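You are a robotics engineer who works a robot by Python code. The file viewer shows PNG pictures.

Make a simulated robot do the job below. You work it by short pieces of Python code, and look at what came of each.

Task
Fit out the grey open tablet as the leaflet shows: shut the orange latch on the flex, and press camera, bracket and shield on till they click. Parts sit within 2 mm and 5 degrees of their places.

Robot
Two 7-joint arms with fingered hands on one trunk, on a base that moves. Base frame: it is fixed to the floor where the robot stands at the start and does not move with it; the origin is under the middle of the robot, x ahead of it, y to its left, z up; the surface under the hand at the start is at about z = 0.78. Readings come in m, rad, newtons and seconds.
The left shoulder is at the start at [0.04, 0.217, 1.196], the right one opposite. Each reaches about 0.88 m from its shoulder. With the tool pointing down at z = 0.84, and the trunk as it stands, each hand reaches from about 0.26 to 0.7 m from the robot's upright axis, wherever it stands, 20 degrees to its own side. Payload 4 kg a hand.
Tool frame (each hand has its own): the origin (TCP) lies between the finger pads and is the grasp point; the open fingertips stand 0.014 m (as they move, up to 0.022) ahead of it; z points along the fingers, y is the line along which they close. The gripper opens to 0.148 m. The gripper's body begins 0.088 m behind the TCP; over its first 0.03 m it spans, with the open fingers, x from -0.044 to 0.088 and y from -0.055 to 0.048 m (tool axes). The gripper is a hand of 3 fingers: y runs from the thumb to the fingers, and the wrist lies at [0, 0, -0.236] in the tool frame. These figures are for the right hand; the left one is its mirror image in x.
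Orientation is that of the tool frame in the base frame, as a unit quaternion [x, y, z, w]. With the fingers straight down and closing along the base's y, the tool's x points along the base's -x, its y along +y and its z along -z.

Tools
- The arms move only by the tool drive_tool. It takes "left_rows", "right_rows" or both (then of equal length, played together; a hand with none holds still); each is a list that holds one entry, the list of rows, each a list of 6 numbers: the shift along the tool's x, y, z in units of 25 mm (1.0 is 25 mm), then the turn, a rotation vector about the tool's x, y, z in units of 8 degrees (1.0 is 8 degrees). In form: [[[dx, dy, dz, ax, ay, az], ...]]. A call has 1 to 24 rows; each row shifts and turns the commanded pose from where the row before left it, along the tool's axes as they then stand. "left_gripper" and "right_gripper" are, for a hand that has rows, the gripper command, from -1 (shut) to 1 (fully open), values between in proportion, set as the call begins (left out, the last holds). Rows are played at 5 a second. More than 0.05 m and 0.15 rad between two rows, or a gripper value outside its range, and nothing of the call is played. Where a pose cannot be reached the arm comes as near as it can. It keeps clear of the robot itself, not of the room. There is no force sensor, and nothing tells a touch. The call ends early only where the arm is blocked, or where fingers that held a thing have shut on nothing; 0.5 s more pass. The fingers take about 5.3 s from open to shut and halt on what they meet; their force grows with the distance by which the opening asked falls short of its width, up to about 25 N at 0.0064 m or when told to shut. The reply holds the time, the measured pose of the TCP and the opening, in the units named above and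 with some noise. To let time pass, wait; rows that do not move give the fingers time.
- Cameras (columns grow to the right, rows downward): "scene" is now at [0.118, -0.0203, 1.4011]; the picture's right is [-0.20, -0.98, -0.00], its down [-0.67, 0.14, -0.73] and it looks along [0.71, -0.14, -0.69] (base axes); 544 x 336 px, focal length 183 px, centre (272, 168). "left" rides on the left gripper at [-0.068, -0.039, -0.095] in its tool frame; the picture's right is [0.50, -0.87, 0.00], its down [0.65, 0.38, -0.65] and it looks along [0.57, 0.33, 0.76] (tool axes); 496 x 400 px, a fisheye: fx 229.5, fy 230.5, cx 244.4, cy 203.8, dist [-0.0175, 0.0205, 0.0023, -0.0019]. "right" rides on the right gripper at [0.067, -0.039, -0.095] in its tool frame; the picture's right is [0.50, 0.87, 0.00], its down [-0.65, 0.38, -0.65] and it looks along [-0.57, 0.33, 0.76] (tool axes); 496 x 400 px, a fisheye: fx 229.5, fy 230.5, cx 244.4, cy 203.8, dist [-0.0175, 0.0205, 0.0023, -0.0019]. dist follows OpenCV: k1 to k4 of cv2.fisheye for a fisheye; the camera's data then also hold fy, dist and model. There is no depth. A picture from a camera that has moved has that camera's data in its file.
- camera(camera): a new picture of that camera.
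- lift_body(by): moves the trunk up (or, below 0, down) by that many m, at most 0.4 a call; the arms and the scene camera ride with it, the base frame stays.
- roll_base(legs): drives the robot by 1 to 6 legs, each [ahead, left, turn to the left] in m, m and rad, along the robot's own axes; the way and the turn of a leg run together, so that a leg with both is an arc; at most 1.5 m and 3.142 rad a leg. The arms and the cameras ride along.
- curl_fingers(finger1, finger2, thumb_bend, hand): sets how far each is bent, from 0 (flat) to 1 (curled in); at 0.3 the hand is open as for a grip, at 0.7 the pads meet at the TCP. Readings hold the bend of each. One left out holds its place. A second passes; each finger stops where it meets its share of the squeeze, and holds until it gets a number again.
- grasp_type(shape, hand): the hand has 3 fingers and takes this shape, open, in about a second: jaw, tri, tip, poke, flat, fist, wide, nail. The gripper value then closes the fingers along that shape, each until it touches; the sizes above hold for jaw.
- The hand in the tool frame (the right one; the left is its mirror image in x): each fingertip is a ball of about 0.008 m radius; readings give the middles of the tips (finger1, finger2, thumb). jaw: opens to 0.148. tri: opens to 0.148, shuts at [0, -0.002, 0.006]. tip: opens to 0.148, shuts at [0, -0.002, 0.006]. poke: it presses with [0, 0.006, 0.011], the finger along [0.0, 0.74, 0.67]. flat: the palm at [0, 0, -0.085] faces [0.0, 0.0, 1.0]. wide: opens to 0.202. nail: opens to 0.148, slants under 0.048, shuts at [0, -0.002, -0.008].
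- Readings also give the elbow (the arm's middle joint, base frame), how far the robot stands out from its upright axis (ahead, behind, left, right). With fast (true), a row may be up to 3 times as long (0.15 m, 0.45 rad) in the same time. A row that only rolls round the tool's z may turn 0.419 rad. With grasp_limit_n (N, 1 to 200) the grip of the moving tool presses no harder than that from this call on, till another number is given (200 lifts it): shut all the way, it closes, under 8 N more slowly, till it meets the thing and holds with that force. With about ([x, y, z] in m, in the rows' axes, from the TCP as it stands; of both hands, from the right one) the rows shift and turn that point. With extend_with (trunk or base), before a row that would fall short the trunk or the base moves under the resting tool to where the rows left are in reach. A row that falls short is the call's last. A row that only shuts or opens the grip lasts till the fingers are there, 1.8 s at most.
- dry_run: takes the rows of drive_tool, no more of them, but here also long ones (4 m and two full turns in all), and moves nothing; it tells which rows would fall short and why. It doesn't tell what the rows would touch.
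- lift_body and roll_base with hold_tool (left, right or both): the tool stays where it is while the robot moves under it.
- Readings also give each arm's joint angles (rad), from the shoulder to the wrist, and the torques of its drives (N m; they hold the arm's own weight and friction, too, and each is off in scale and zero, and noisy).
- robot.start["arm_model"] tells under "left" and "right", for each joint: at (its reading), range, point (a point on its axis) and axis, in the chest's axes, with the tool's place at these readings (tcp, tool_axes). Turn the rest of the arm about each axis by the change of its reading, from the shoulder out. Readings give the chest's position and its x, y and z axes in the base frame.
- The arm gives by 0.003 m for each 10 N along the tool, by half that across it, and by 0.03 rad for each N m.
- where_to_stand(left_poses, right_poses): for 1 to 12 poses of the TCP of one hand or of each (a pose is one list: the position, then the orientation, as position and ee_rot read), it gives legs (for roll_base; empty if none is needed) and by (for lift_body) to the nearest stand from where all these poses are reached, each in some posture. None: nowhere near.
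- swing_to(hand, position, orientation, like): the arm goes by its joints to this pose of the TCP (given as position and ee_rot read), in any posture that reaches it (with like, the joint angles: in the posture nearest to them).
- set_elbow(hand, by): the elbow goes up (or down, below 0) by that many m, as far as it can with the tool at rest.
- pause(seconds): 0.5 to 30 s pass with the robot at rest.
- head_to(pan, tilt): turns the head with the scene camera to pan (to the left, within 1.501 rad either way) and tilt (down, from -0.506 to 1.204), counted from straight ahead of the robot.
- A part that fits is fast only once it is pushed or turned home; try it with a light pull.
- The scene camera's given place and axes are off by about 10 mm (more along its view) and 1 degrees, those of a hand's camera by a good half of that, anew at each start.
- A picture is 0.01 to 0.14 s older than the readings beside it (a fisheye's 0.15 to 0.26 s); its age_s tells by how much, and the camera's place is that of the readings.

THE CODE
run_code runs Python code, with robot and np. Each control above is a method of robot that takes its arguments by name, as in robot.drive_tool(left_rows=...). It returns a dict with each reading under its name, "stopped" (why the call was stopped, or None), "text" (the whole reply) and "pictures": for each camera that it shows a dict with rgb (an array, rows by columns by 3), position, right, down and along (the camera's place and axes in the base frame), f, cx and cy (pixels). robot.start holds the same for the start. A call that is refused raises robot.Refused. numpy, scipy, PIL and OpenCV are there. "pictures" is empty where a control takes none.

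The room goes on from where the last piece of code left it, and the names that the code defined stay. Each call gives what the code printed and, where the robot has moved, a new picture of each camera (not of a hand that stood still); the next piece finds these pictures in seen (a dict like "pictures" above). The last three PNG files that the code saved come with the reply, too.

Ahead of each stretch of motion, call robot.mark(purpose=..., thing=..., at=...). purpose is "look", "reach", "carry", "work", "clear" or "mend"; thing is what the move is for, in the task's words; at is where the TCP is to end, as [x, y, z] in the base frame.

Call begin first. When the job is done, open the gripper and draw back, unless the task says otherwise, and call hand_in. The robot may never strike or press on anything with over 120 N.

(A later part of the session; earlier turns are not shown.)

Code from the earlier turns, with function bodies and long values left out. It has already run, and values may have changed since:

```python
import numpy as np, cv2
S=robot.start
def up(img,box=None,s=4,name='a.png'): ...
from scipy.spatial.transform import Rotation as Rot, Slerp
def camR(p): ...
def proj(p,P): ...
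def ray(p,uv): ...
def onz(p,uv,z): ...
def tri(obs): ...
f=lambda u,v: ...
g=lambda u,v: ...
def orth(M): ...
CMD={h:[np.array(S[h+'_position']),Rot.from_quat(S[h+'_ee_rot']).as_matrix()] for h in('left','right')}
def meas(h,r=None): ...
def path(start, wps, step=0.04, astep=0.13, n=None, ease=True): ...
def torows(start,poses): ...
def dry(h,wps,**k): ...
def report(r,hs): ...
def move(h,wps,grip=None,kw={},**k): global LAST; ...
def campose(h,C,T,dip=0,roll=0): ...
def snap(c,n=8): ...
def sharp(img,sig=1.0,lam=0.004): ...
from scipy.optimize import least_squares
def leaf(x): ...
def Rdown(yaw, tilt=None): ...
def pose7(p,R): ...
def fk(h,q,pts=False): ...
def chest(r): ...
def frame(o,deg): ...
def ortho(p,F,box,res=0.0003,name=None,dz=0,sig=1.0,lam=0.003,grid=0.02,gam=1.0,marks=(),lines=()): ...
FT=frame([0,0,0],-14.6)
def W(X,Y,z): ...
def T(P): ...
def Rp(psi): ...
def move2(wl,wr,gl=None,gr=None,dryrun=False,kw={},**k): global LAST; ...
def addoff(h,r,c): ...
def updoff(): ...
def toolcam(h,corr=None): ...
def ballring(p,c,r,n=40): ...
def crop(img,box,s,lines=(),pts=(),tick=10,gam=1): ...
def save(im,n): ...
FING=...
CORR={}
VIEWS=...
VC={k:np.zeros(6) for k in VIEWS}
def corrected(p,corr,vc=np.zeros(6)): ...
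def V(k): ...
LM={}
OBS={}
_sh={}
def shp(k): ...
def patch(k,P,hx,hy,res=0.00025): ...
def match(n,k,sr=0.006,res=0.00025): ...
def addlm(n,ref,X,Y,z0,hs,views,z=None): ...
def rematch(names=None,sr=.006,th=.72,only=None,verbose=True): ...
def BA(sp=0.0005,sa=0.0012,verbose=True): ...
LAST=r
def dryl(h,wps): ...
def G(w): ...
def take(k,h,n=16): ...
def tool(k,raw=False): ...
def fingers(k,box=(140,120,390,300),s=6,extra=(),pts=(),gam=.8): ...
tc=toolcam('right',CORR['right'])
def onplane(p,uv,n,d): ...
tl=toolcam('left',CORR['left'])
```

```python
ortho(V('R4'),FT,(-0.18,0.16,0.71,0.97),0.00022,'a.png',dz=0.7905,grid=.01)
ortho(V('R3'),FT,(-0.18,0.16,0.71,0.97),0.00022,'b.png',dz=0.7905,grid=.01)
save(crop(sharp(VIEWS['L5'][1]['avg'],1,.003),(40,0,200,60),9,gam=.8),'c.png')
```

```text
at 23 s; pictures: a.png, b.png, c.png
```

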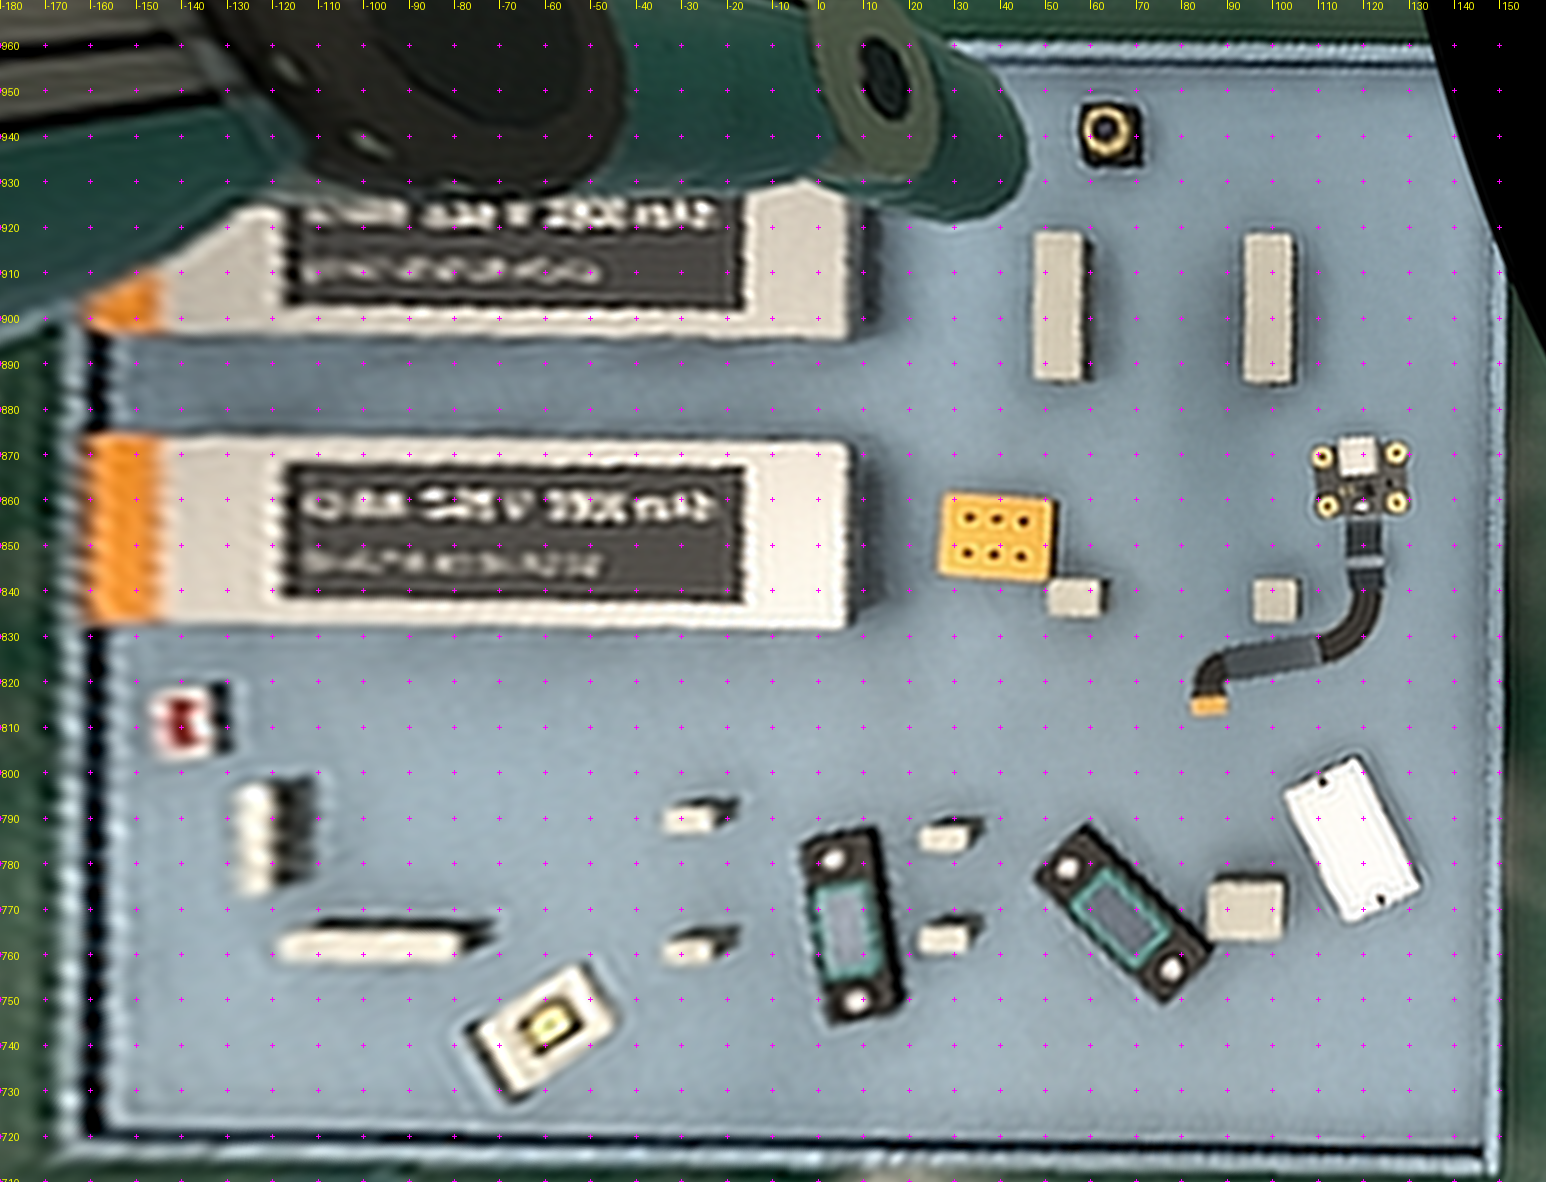

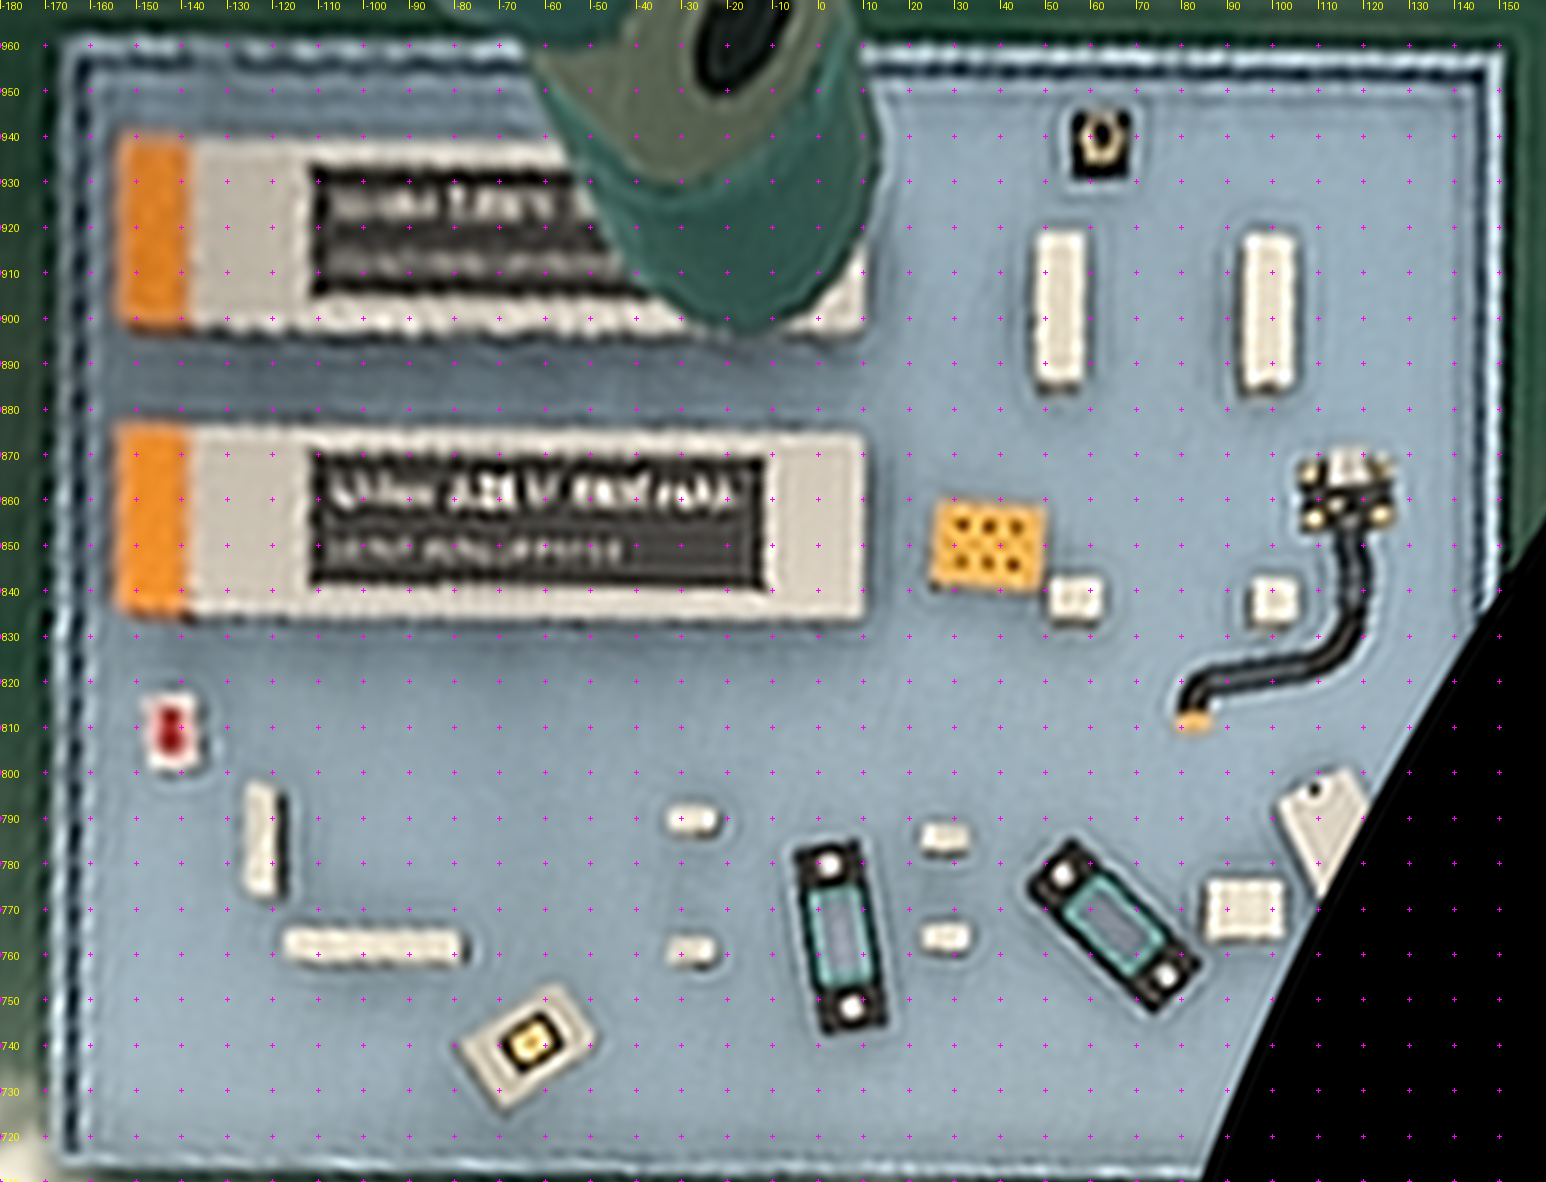

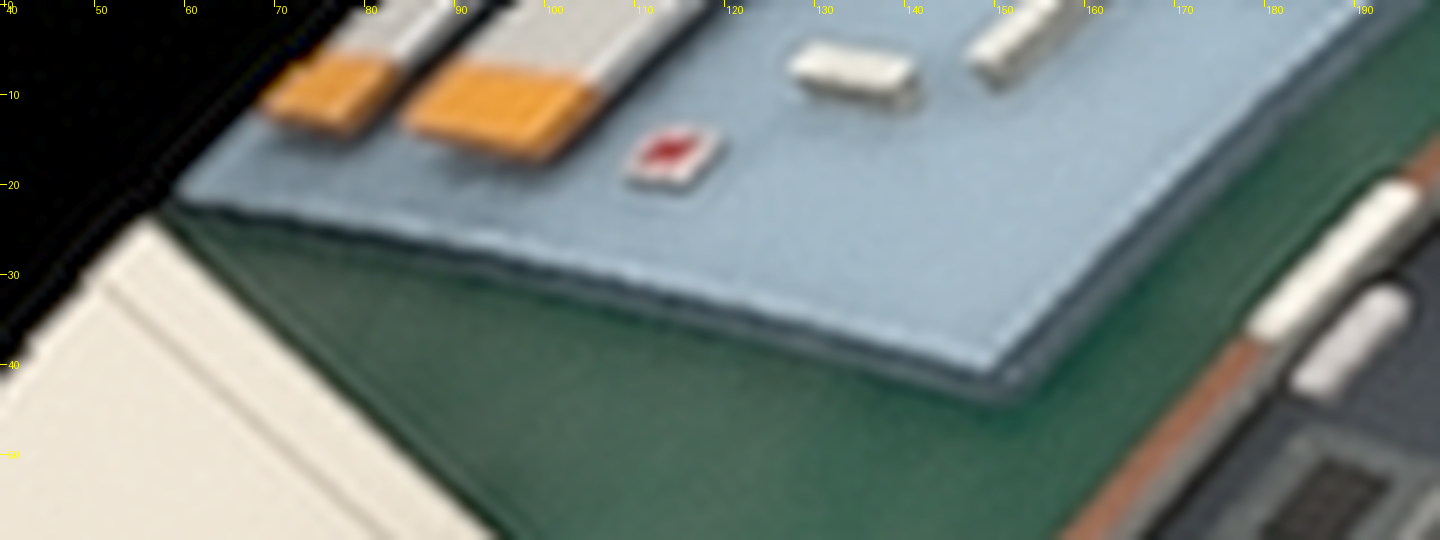

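```python
ZT=783.0
BOX={'b1':(53,902.5,10.5,33,0,791),'b2':(99,902.5,10.5,33,0,791),'b3':(56.3,838.5,12,8.5,0,791),'b4':(100.3,838,10,10,0,791),'b5':(94,770,17,13,0,791),
'b6':(27.7,786,10.5,5.5,0,791),'b7':(27.7,764,10.5,5.5,0,791),'b8':(-28,790,10.5,5.5,0,791),'b9':(-28,761,10.5,5.5,0,791),'b10':(-98,762,40,6.5,0,791),'b11':(-123,785.5,6.5,25,0,791),
'bat1':(-70,854.5,162,41.5,-.5,796.5),'bat2':(-70,918,162,41.5,-.5,796.5),'rimR':(149.5,836,3,250,-.5,788),'rimL':(-166.5,839,3,250,-.5,788),'rimF':(-8,960.5,320,3,-.5,788),'rimN':(-8,714.5,320,3,-.5,788),
'shield':(37.3,851.7,24.5,18.5,-4,787.5),'spk1':(4.8,765.4,14.5,41,9.4,788),'spk2':(64.8,767.7,14.5,41,45,788),'bracket':(116.5,783,18.5,33,26,787),'sim':(-63.8,741.3,27,17,33,785.5),'red':(-143.3,810,10.5,16,3,787.5),'cam':(61.6,942,13,13,0,789),'hump':(120,846,7.5,8,3,787.5)}
def fingerpts(c,psi,r,shape='nail',R=None):
    if shape=='nail': pl=[(r,-8,8),(r+20.7,-16.2,9),(r+36,-46,9.5)]
    else:
        k=np.clip((82-r)/68,0,1.1); pl=[(r,6,8),(r-4.6+16.5*k,-17.4+2.7*k,9),(65-18.5*k,-49+6*k,9.5)]
    pl=np.array(pl); s=np.linspace(0,2,25); q=np.stack([np.interp(s,[0,1,2],pl[:,i]) for i in range(3)],1)
    R=Rp(psi) if R is None else R; out=[]
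    for d in([.866,.5],[-.866,.5],[0,-1]):
        P=np.c_[q[:,:1]*d,q[:,1]]; out.append(np.c_[T(P@R.T)+c,q[:,2]])
    return np.vstack(out)
def clear(c,psi,rs,shape='nail',skip=(),B=None,R=None):
    P=np.vstack([fingerpts(np.array(c,float),psi,r,shape,R) for r in rs]); res={}
    for n,(x,y,w,l,a,z) in (B or BOX).items():
        if n in skip: continue
        a=np.radians(a); d=P[:,:2]-[x,y]; u=np.abs(d@[np.cos(a),np.sin(a)])-w/2; v=np.abs(d@[-np.sin(a),np.cos(a)])-l/2
        res[n]=round(float((np.linalg.norm(np.maximum(np.c_[u,v,P[:,2]-z],0),axis=1)-P[:,3]).min()),1)
    return sorted(res.items(),key=lambda t:t[1])[:3]
for psi in(93,183,188,193): print(psi,clear((119.3,864.4,783),psi,[23,19.5]))
CMD['right']=[CMD['right'][0]+W(-.0007,.0001,.0018),Rot.from_rotvec(np.radians([-.04,-.05,-.15])).as_matrix()@CMD['right'][1]]
def Wm(x,y,z): return W(x/1e3,y/1e3,z/1e3)
robot.mark(purpose="reach",thing="flex",at=Wm(119.3,864.4,783).tolist())
r=move('right',[(Wm(119.3,864.4,799),Rp(188)),(Wm(119.3,864.4,787),Rp(188))],grip=G(0.0295),step=0.006,astep=.14)
take('R6','right'); print(T(tool('R6')[0])*1e3,r['right_fingertips'],r['right_bend'])
save(fingers('R6'),'a.png')
```

```text
93 [('b4', -2.5), ('rimR', -2.2), ('b2', 5.4)]
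183 [('hump', -0.8), ('rimR', 3.1), ('b4', 12.0)]
188 [('hump', 0.5), ('rimR', 1.7), ('b4', 9.7)]
193 [('rimR', 0.5), ('hump', 1.7), ('b4', 7.3)]
t 27.2 stopped None
right [ 0.8048 -0.3324  0.7881] err mm [-1.6  0.9  1.1] rot err deg [0.35 0.09 0.06] open 0.0289 q [1.407, 1.393, -1.67, 1.55, -2.049, 1.552, -1.246] tq [10.08, 3.85, 6.3, -0.03, 0.02, -0.07, -0.12]
[119.3931 864.5156 786.1685] [[0.0201, 0.0104, -0.0089], [-0.0198, 0.0107, -0.0087], [-0.0001, -0.0226, -0.0086]] [0.67, 0.67, 0.55]
at 27 s; pictures: scene, right, a.png
```

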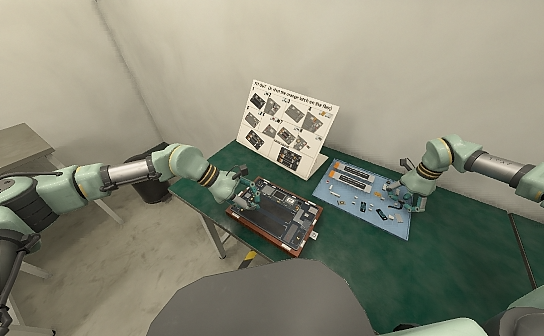

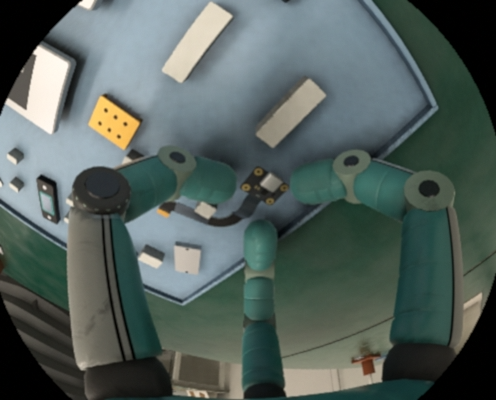

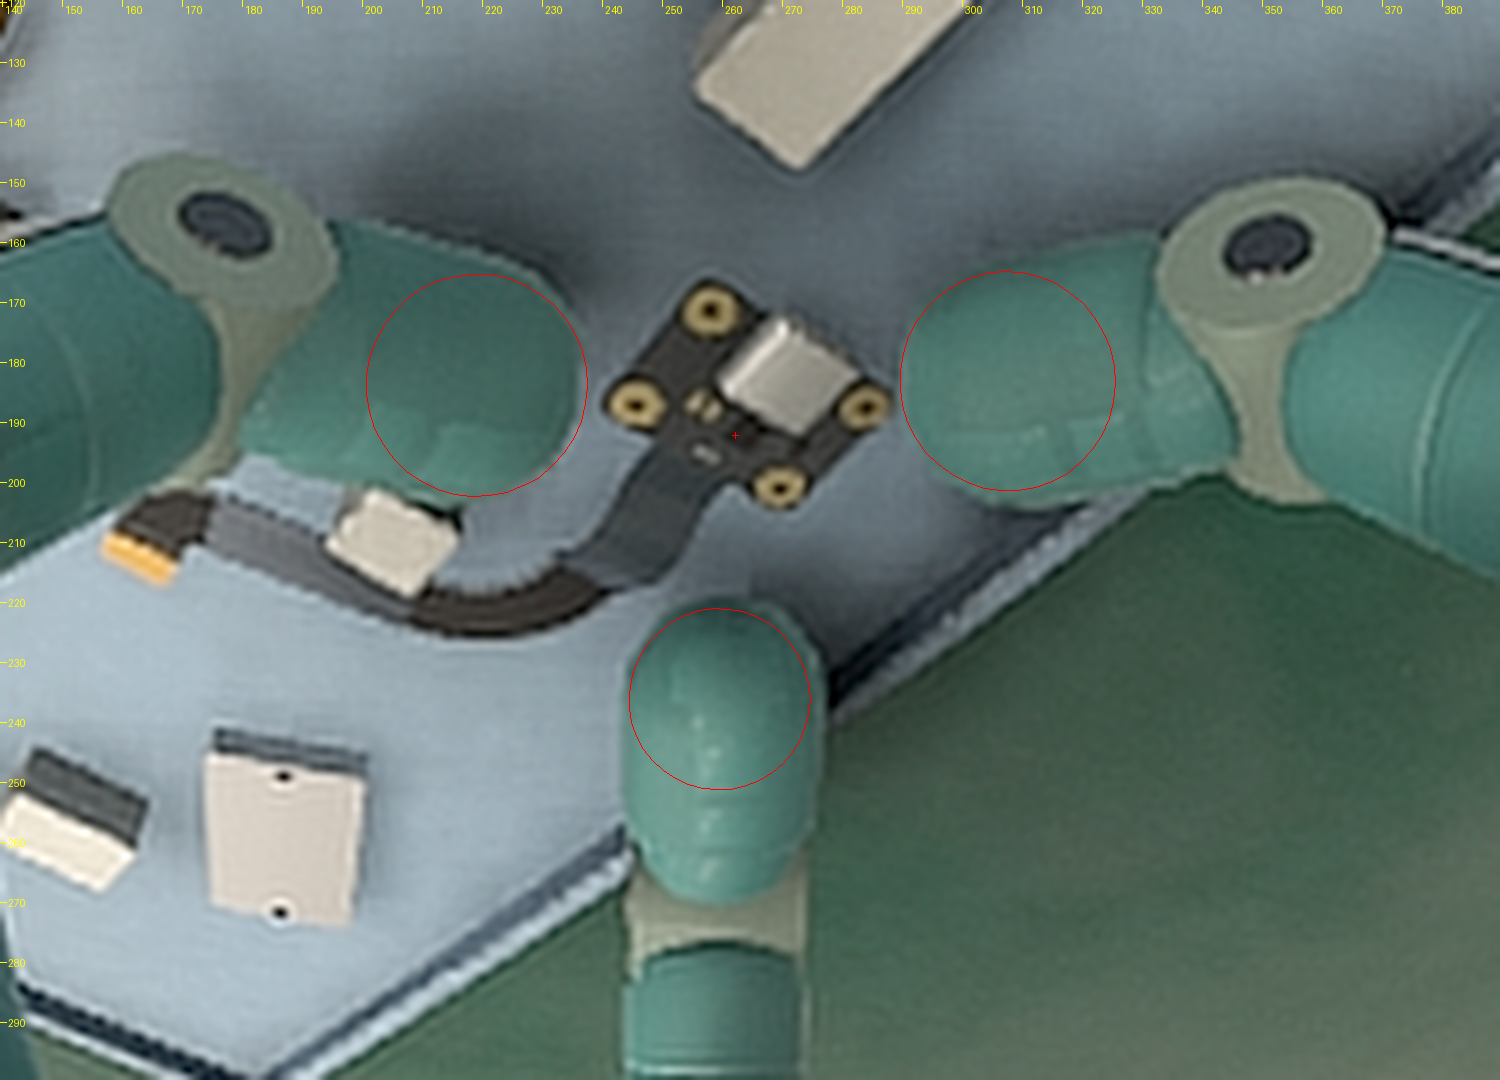

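```python
for n in('t_shield','t_spk2','t_h0','t_h1','t_h2','t_h3','t_end2','t_usb','t_blk'): LM[n]['views'].append('R6')
addlm('t_b2','R4',99,902.5,.7905,(7,18),['R3','R6'])
addlm('t_b1','R4',52.5,902.5,.7905,(7,18),['R3','R6'])
addlm('t_bh1','R4',110.8,798,.7905,(2.2,2.2),['R5','R6'],z=.787)
addlm('t_bh2','R4',123.8,772,.7905,(2.2,2.2),['R5','R6'],z=.787)
FING+= [('right',[.0201,.0104,-.0085],(307.8,183.8),1.),('right',[-.0198,.0107,-.0085],(259.8,235.5),1.),('right',[-.0001,-.0226,-.0085],(218,182.3),1.)]
rematch(['t_b1','t_b2','t_bh1','t_bh2'],sr=.003); rematch(only=['R6'],sr=.003,verbose=False); BA(verbose=False); rematch(sr=.002,verbose=False); BA()
print(T(tool('R6')[0])*1e3,np.degrees(Rot.from_matrix(tool('R6')[1]@CMD['right'][1].T).as_rotvec()))
```

```text
t_b1:  R3 0.88 [1.  0.2] R6 0.00 None
t_b2:  R3 0.90 [ 0.4 -0.3] R6 0.89 [1.8 0.4]
t_bh1:  R5 0.95 [ 0. -0.] R6 0.00 None
t_bh2:  R5 0.95 [-0.3 -0.1] R6 0.64 [-0.7  0.8]
cost 55.46389374289557
L [ 4.0622 -6.3797  6.8066  0.4533  6.4473  6.1215] [0.3933 0.3774 0.3963 2.0461 1.5341 1.2617]
R [-7.9128  2.4471  9.6312  2.1199 -4.5071 -5.1637] [0.3233 0.3063 0.413  1.7569 1.6741 1.5124]
cost 64.60858385925465
L [ 4.1284 -6.4167  6.808  -0.0351  6.2072  6.5398] [0.3921 0.3764 0.3956 2.0226 1.5298 1.2551]
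R [-7.7431  2.3648  9.2042  2.0982 -5.243  -4.5802] [0.3036 0.3039 0.3982 1.7206 1.5401 1.4239]
R1 [-0.3  1.2  0.1  0.5 -0.1  1.4] 3 rms 0.09
R2 [-0.2  0.4 -0.9  0.1  0.6 -1.2] 21 rms 0.14
R3 [ 0.  -0.1  0.9  0.4 -0.8 -0. ] 25 rms 0.11
R4 [ 0.1 -1.  -1.5 -2.  -0.1  0.2] 22 rms 0.14
L1 [-0.2  0.3 -0.1  0.1  0.   1.1] 5 rms 0.05
L2 [-0.1  0.6 -0.   0.5  0.2  0.2] 5 rms 0.35
L3 [ 0.5  0.2  0.3 -0.5 -0.6  1.4] 4 rms 0.14
L4 [ 0.1 -0.3 -0.1 -0.3  0.5  0.5] 9 rms 0.11
L0 [ 0.7  1.2 -0.1 -0.   0.1 -1.5] 6 rms 0.07
R5 [-0.6 -0.2 -0.5 -0.3  0.1  1.2] 13 rms 0.1
L5 [-0.  -0.6  0.4 -0.6 -0.5 -1.1] 10 rms 0.09
R6 [ 0.1  1.   1.5  0.5  0.8 -0.6] 9 rms 0.11
spkR [-134.7  524.9  805.3] [0.5 0.4 0.6]
chipS [-146.9  609.7  807.4] [0.4 0.4 0.5]
chipB [-186.8  638.9  807.9] [0.4 0.4 0.5]
gold [-252.   604.3  808.4] [0.4 0.4 0.6]
label [-221.1  630.4  805.5] [0.4 2.6 4.1]
simcage [-139.9  635.7  809.6] [0.4 0.4 0.5]
batB [-338.4  517.6  805. ] [0.5 0.8 0.9]
batA [-338.   571.8  805.5] [0.6 0.9 1.1]
spkL [-358.9  529.9  806.6] [0.5 0.7 1.1]
redpad [-357.   592.   805.9] [0.7 1.2 1.6]
campad [-353.8  635.4  807.2] [0.5 0.5 0.9]
ant1 [-215.2  651.7  808.7] [0.4 0.4 0.6]
ant2 [-162.7  651.9  808.8] [0.4 0.4 0.5]
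t_shield [ 38.  852.2 786.9] [0.3 0.4 0.7]
t_end [ 85.  815.4 783.5] [0.4 0.4 0.7]
t_port [118.8 864.3 784.1] [0.4 0.4 0.7]
t_spk1 [  5.4 765.7 787.8] [0.4 0.4 0.8]
t_spk2 [ 65.5 768.  786.8] [0.4 0.4 0.7]
t_sim [-63.4 741.6 784.8] [0.4 0.5 0.9]
t_cam [ 62.6 943.3 786.1] [22.8 12.  42.9]
t_red [-143.1  810.7  787.5] [0.5 0.6 1. ]
t_b1r [-14.  854.  795.5] [0.3 0.4 0.6]
t_b1l [-107.6  854.2  795.8] [0.5 0.5 0.9]
t_h0 [110.7 870.5 783.5] [0.4 0.4 0.6]
t_h1 [127.6 871.3 783.6] [0.4 0.4 0.9]
t_h2 [111.9 859.2 783.3] [0.4 0.4 0.6]
t_h3 [127.6 859.9 783.1] [0.4 0.4 0.6]
t_end2 [ 84.9 814.5 783. ] [0.4 0.4 0.6]
t_usb [118.9 870.3 785.1] [0.4 0.4 0.6]
t_blk [101.4 838.7 790.5] [0.4 0.3 0.6]
t_hump [121.4 846.2 786.5] [0.4 0.5 0.9]
cpu [-260.5  628.9  809.4] [0.5 0.4 0.7]
t_b2 [100.1 902.9 790.6] [0.4 0.4 0.7]
t_b1 [ 54.5 902.2 792.6] [0.4 0.4 0.9]
t_bh1 [111.2 797.2 786.2] [0.5 0.4 0.6]
t_bh2 [124.3 770.8 786.5] [0.6 0.4 0.8]
[array([-0.9,  0.5]), array([ 1. , -0.6]), array([-0.9,  1.2]), array([1.5, 1.1]), array([-0.3,  0.1]), array([0. , 1.2]), array([-0.9, -0.8]), array([-0.3,  0.3]), array([1.4, 1.7])]
[118.328  864.2754 787.6851] [0.3797 0.0105 0.126 ]
at 27 s; pictures: none, as the robot has not moved
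```

```python
RD={'R3':[0.6938,-0.1262,1.033],'R4':[0.7658,-0.2858,0.8919],'R1':[0.411,-0.3221,1.1131],'L0':S['left_position'],'L1':[0.8059,0.2407,0.9544],'L2':[0.8075,0.2292,0.9549],'L3':[0.8695,0.1597,0.8957],'L4':[0.5994,0.013,0.8569]}
off0=W(-.0007,.0001,.0018)
CM={'R3':np.array(RD['R3'])+off0,'R4':W(.085,.815,.89)+off0,'R5':VIEWS['R5'][1]['cmd'][0]+off0,'R6':VIEWS['R6'][1]['cmd'][0]}
for k in VIEWS:
    h,p=VIEWS[k]
    rd=RD.get(k) or (p['read'][h+'_position'] if 'read' in p else None)
    t0=tool(k,True)[0]
    print(k,'BA-cam',np.round(T(tool(k)[0]-t0)*1e3,1),'read-cam',None if rd is None else np.round(T(rd-t0)*1e3,1),'cmd-cam',np.round(T(CM[k]-t0)*1e3,1) if k in CM else None)
for k in('R5','R6'):
    r=VIEWS[k][1]['read']; c,C=chest(r); pp,RR=fk('right',r['right_joint angles']); print(k,'fk-cam',T(c+C@pp-tool(k,True)[0])*1e3,r['chest position'],r['robot x, y, heading'])
```

```text
R1 BA-cam [-1.2 -0.7  0.1] read-cam [-0.1 -0.1  1.3] cmd-cam None
R2 BA-cam [-0.3 -0.3 -0.9] read-cam None cmd-cam None
R3 BA-cam [0.  0.1 0.9] read-cam [ 0.6  0.  -0.5] cmd-cam [-0.1  0.1  1.3]
R4 BA-cam [ 1.1  0.4 -1.6] read-cam [-0.  -2.1 -0.3] cmd-cam [ 0.7 -0.1 -0.4]
L1 BA-cam [-0.3 -0.2 -0.1] read-cam [-0.4 -0.9  1.5] cmd-cam None
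L2 BA-cam [-0.6 -0.2 -0. ] read-cam [-0.5 -1.7  1.9] cmd-cam None
L3 BA-cam [-0.3  0.6  0.3] read-cam [1.  1.2 0.4] cmd-cam None
L4 BA-cam [ 0.4  0.1 -0.1] read-cam [ 0.6 -0.4  0.5] cmd-cam None
L0 BA-cam [-1.4  0.4 -0.1] read-cam [ 0.3 -1.   0.7] cmd-cam None
R5 BA-cam [ 0.4 -0.6 -0.5] read-cam [-0.2 -1.4 -0.9] cmd-cam [-0.3 -0.4 -0.1]
L5 BA-cam [0.6 0.2 0.4] read-cam [ 1.8 -1.  -0.9] cmd-cam None
R6 BA-cam [-1.1 -0.2  1.5] read-cam [-0.6 -1.9  1.9] cmd-cam [-0.1 -0.1  0.8]
R5 fk-cam [ 1.3855 -4.4013  3.9645] [0.1838, -0.0424, 1.116] [0.1793, -0.041, 0.509]
R6 fk-cam [ 0.4895 -4.718   5.393 ] [0.184, -0.0417, 1.1171] [0.1793, -0.041, 0.509]
at 27 s; pictures: none, as the robot has not moved
```

```python
BIAS={'right':W(0,-.0012,.0003),'left':W(.0005,-.0006,.0007)}
def fuse(k,rd,cm=None):
    h,p=VIEWS[k]
    if 'pos0' not in p: p['pos0']=p['position'].copy()
    p['position']=p['pos0'].copy(); t0=tool(k,True)[0]
    d=.4*(np.array(rd)-BIAS[h]-t0) if cm is None else .25*(np.array(rd)-BIAS[h]-t0)+.4*(cm-t0)
    p['position']=p['pos0']+d; VC[k][:3]-=d if np.any(VC[k]) else 0
for k in VIEWS:
    h,p=VIEWS[k]; rd=RD.get(k) or (p['read'][h+'_position'] if 'read' in p else None)
    if rd is not None: fuse(k,rd,CM.get(k))
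def take(k,h,n=16,free=True):
    p=snap(h,n); p['read']=LAST; p['cmd']=[x.copy() for x in CMD[h]]; VIEWS[k]=(h,p); VC[k]=np.zeros(6); _sh.pop(k,None)
    t0=tool(k,True)[0]; fuse(k,LAST[h+'_position'],CMD[h][0] if free and h=='right' else None)
    print(k,'cam',np.round(T(t0)*1e3,1),'read',np.round(T(meas(h)[0]-BIAS[h])*1e3,1),'cmd',np.round(T(CMD[h][0])*1e3,1),'rot',np.round(np.degrees(T(Rot.from_matrix(tool(k)[1]@CMD[h][1].T).as_rotvec())),2))
    return p
def tips(h='right'):
    f_=np.array(LAST[h+'_fingertips'])*1e3; print('tips r',np.round(np.hypot(f_[:,0],f_[:,1]),1),'z',f_[:,2],'bend',LAST[h+'_bend'],'open',LAST[h+'_opening'])
r=move('right',[(Wm(120.7,864.8,782.2),Rp(188))],n=3); tips()
take('R7','right',free=False); save(fingers('R7'),'a.png')
```

```text
t 28.1 stopped None
right [ 0.8047 -0.3341  0.7833] err mm [-1.8  0.7  1.1] rot err deg [ 0.34 -0.02  0.29] open 0.0287 q [1.395, 1.393, -1.672, 1.546, -2.042, 1.532, -1.241] tq [8.93, 4.02, 5.4, -0.55, 0.02, -0.06, -0.21]
tips r [22.6 22.5 22.6] z [-8.9 -8.7 -8.6] bend [0.67, 0.67, 0.55] open 0.0287
R7 cam [120.3 863.7 782.9] read [120.5 864.1 783. ] cmd [120.7 864.8 782.2] rot [0.04 0.36 0.23]
at 28 s; pictures: scene, right, a.png
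```

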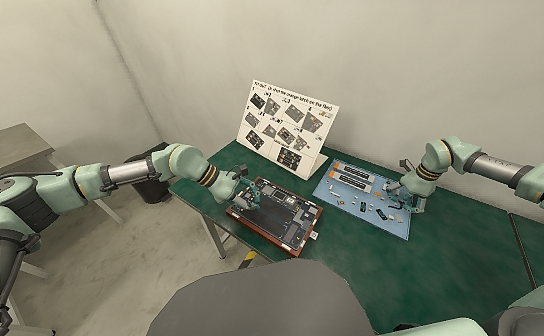

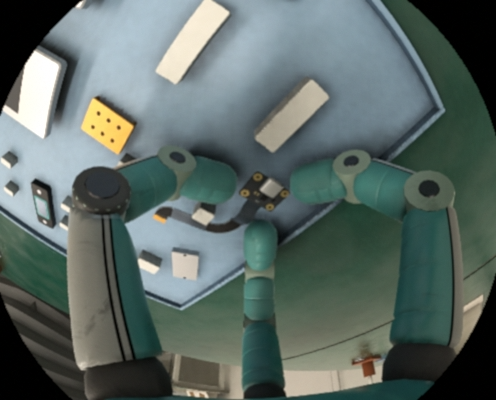

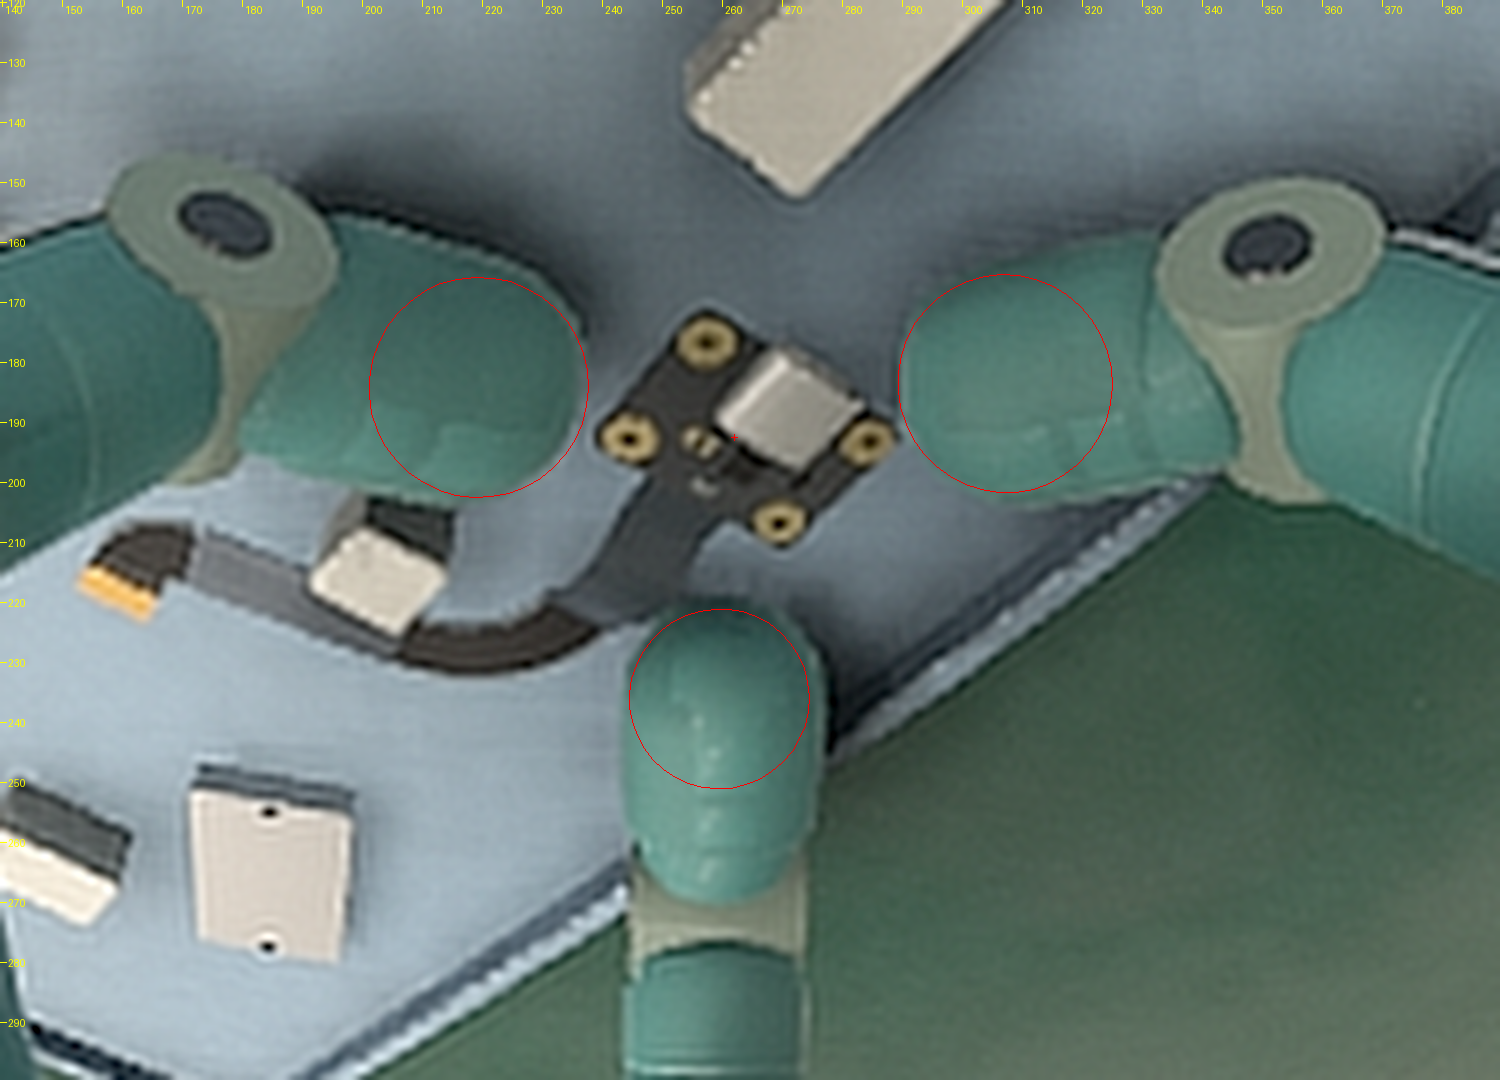

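```python
def jac(h,r):
    q=np.array(r[h+'_joint angles']); c,C=chest(r); p0,_=fk(h,q)
    return np.stack([T(C@(fk(h,q+1e-5*np.eye(7)[i])[0]-p0))/1e-5 for i in range(7)])
def force(r0,r1=None,h='right'):
    r1=r1 or LAST; J=jac(h,r1); d=np.array(r1[h+'_joint torques'])-r0[h+'_joint torques']; w=1/np.array([.25,.25,.15,.15,.06,.06,.06])
    F=np.linalg.lstsq(J*w[:,None],-d*w,rcond=None)[0]; print('force on hand',np.round(F,1),'resid',np.round(d+J@F,2)); return F
force(VIEWS['R6'][1]['read']); print(jac('right',LAST)[:,2])
def locate(k,names,sr=.004,th=.8,sp=.001,sa=.0012,keep=False,verbose=True):
    h,p=VIEWS[k]
    for it in range(2):
        ob=[]
        for n in names:
            uv,c,d=match(n,k,sr if it==0 else .002)
            if c>th: ob.append((n,uv))
        if not ob: print('no landmarks'); return
        P=np.array([LM[n]['P'] for n,_ in ob]); U=np.array([u for _,u in ob])
        o=least_squares(lambda x:np.r_[(proj(corrected(p,CORR[h],x),P)-U).ravel()/.25,x[:3]/sp,x[3:]/sa],VC[k],x_scale=1e-3,loss='soft_l1',f_scale=2); VC[k]=o.x
    if keep:
        for n,u in ob:
            OBS[(n,k)]=(u,1)
            if k not in LM[n]['views'] and k!=LM[n]['ref']: LM[n]['views'].append(k)
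    if verbose: print(k,'tool',np.round(T(tool(k)[0])*1e3,2),'vc',np.round(T(o.x[:3])*1e3,1),np.round(o.x[3:]*1e3,1),[n for n,_ in ob],'rms',round(float(np.sqrt(np.mean(o.fun[:-6]**2))*.25),2))
TR=['t_shield','t_spk2','t_h0','t_h1','t_h2','t_h3','t_end2','t_usb','t_blk','t_b2','t_bh1','t_bh2']
locate('R6',TR); locate('R7',TR)
```

```text
force on hand [-0.5 -0.1  2.7] resid [-0.07  0.05  0.02 -0.36  0.1  -0.02 -0.09]
[ 0.3625  0.0594  0.2974 -0.0012  0.0005 -0.0014  0.    ]
R6 tool [118.07 864.6  788.26] vc [-1.1  0.3  1.4] [ 0.1 -0.   0.2] ['t_shield', 't_h0', 't_h2', 't_h3', 't_end2', 't_usb', 't_blk', 't_b2', 't_bh1', 't_bh2'] rms 0.22
R7 tool [118.78 864.49 782.88] vc [-1.6  0.6 -0. ] [ 0.  -0.2 -0.2] ['t_shield', 't_h0', 't_h2', 't_h3', 't_end2', 't_usb', 't_blk', 't_b2', 't_bh1', 't_bh2'] rms 0.19
at 28 s; pictures: none, as the robot has not moved
```

```python
r0=LAST
r=move('right',[(Wm(121,864.8,780.7),Rp(188))],n=1); tips(); force(r0)
take('R8','right',free=False); locate('R8',TR)
```

```text
t 28.9 stopped None
right [ 0.805  -0.3344  0.7828] err mm [-1.4  0.7  2.1] rot err deg [ 0.34 -0.02  0.29] open 0.0303 q [1.393, 1.391, -1.672, 1.541, -2.04, 1.529, -1.243] tq [8.79, 3.78, 4.62, -0.51, -0.26, 0.04, -0.2]
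tips r [21.6 22.9 22.6] z [-9.6 -9.3 -8.6] bend [0.68, 0.67, 0.55] open 0.0303
force on hand [-0.7 -0.2  1.6] resid [ 0.53 -0.54 -0.19  0.27 -0.14  0.08  0.01]
R8 cam [120.5 864.1 782.3] read [120.7 864.5 782.5] cmd [121.  864.8 780.7] rot [0.05 0.38 0.2 ]
R8 tool [119.45 864.61 781.59] vc [-1.1  0.4 -0.8] [-0.2 -0.2 -0.6] ['t_shield', 't_h0', 't_h2', 't_h3', 't_end2', 't_usb', 't_blk', 't_b2', 't_bh1', 't_bh2'] rms 0.21
at 29 s; pictures: scene
```

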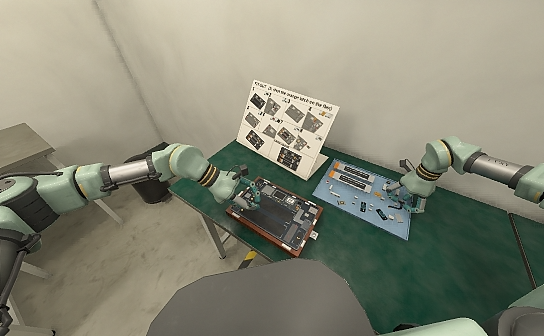

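```python
def track(a,b,uv,hs=8,sr=10):
    A=shp(a);B=shp(b); u,v=int(round(uv[0])),int(round(uv[1])); s=4
    t=cv2.resize(A[v-hs:v+hs+1,u-hs:u+hs+1],None,fx=s,fy=s,interpolation=cv2.INTER_CUBIC); I=cv2.resize(B[v-hs-sr:v+hs+sr+1,u-hs-sr:u+hs+sr+1],None,fx=s,fy=s,interpolation=cv2.INTER_CUBIC)
    m=cv2.matchTemplate(I,t,cv2.TM_CCOEFF_NORMED); i,j=np.unravel_index(m[1:-1,1:-1].argmax(),m[1:-1,1:-1].shape); i+=1;j+=1
    di=.5*(m[i-1,j]-m[i+1,j])/(m[i-1,j]-2*m[i,j]+m[i+1,j]); dj=.5*(m[i,j-1]-m[i,j+1])/(m[i,j-1]-2*m[i,j]+m[i,j+1])
    return np.round(np.array([(j+dj)/s-sr,(i+di)/s-sr,m[i,j]]),2)
def dips(a,b,uv=((351,161),(259,275),(177,157))): print('f1,f2,thumb px',[track(a,b,u) for u in uv])
dips('R6','R7'); dips('R7','R8')
save(fingers('R8'),'a.png')
```

```text
f1,f2,thumb px [array([ 0., -0.,  1.]), array([-0.01,  0.01,  1.  ]), array([-0.  , -0.01,  1.  ])]
f1,f2,thumb px [array([-0.39, -0.2 ,  0.99]), array([-0.63,  0.51,  0.98]), array([-0.29, -0.15,  0.99])]
at 29 s; pictures: a.png
```

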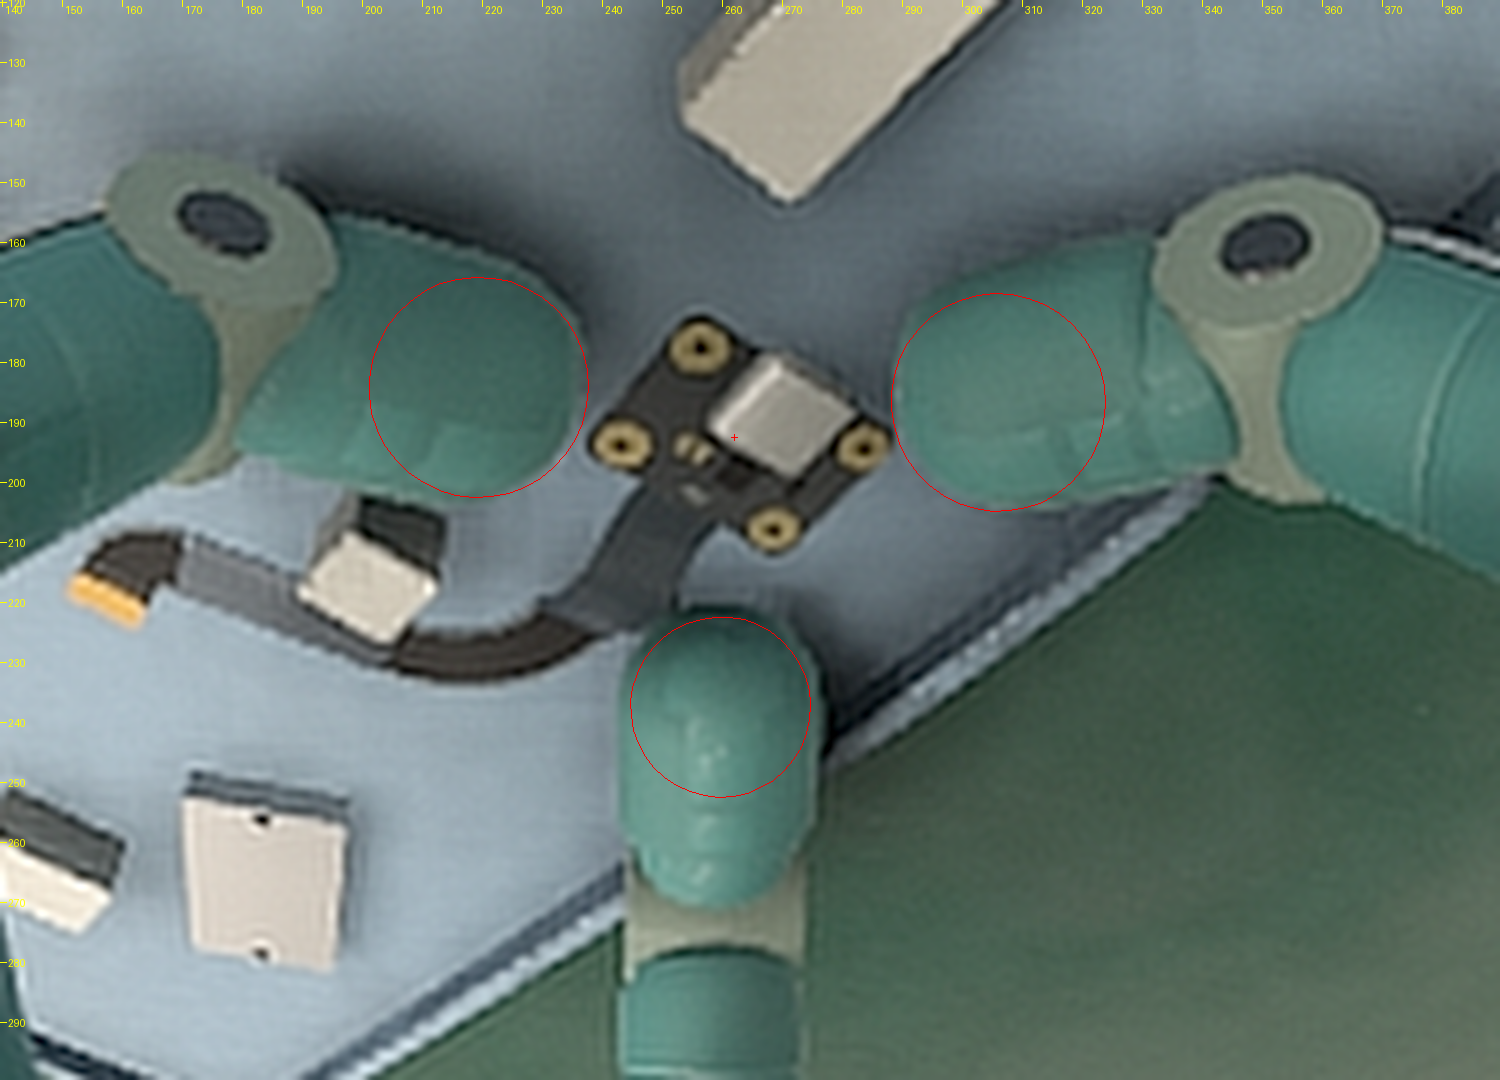

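```python
def grip(h,g,n=1,lim=None):
    global LAST
    a={h+'_rows':[[[0.]*6]*n],h+'_gripper':g}
    if lim: a['grasp_limit_n']=lim
    r=robot.drive_tool(**a); LAST=r; report(r,[h]); tips(h); return r
r=grip('right',-1,1,5); print(r['text'][:200])
take('R9','right',free=False); save(fingers('R9'),'a.png')
```

```text
t 30.1 stopped None
right [ 0.8068 -0.3345  0.783 ] err mm [0.4 0.6 2.3] rot err deg [ 0.34 -0.13  0.29] open 0.0186 q [1.393, 1.391, -1.67, 1.539, -2.04, 1.529, -1.244] tq [8.0, 3.51, 4.68, 0.16, 0.1, 0.05, -0.16]
tips r [16.  17.4 16.5] z [-10.1  -8.6  -8.4] bend [0.71, 0.71, 0.58] open 0.0186
time_s: 30.1
left_position: [0.5783, 0.1503, 0.8625]
left_ee_rot: [0.352, 0.855, -0.303, 0.231]
left_opening: 0.0117
left_shape: jaw
left_bend: [0.67, 0.67, 0.67]
left_fingertips: [[-0.011, 0.0071, 0.
R9 cam [120.4 866.5 781.5] read [120.3 866.3 782.7] cmd [121.  864.8 780.7] rot [0.16 0.37 0.14]
at 30 s; pictures: scene, right, a.png
```

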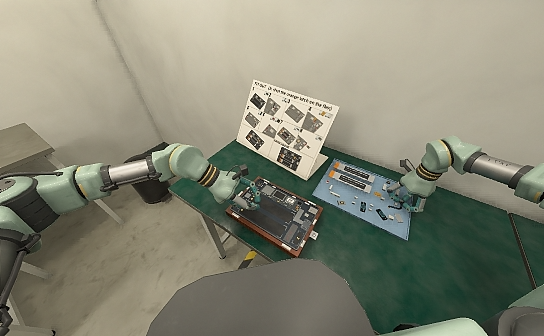

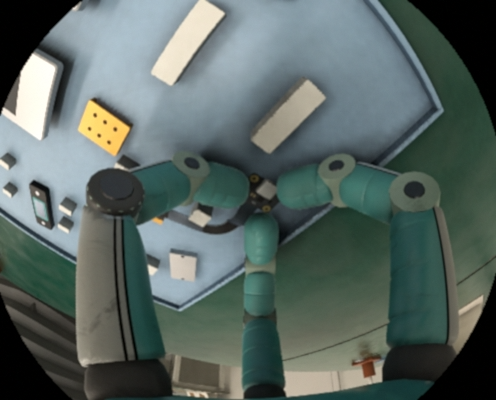

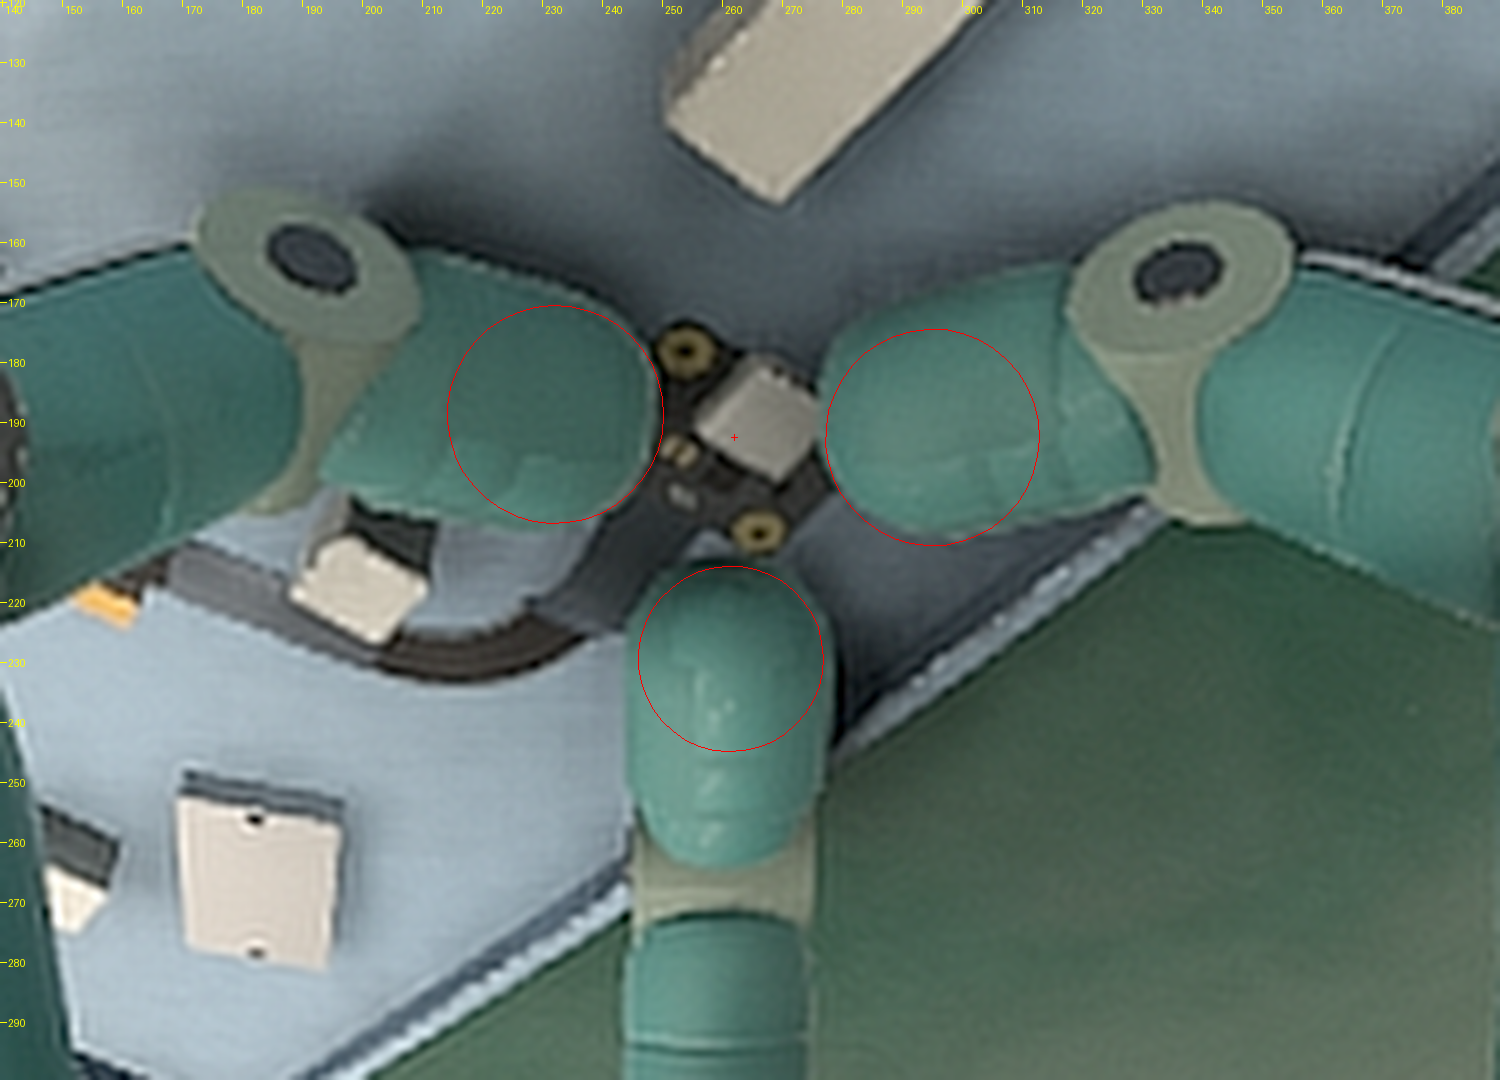

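```python
robot.mark(purpose="carry",thing="flex",at=Wm(-133,577,811).tolist())
r=move('right',[(Wm(121,864.8,806),Rp(188))],n=5); tips()
take('R10','right'); save(fingers('R10'),'a.png')
```

```text
t 31.5 stopped None
right [ 0.8057 -0.333   0.8074] err mm [-0.7  2.1  1.4] rot err deg [ 0.23 -0.01  0.06] open 0.018 q [1.443, 1.405, -1.653, 1.56, -2.072, 1.62, -1.276] tq [10.99, 3.73, 6.45, 0.04, -0.1, 0.08, -0.19]
tips r [15.8 16.2 16.5] z [-9.1 -8.2 -8.4] bend [0.71, 0.71, 0.58] open 0.018
R10 cam [120.3 865.7 806. ] read [119.2 864.8 807.1] cmd [121.  864.8 806. ] rot [0.   0.3  0.16]
at 32 s; pictures: scene, right, a.png
```

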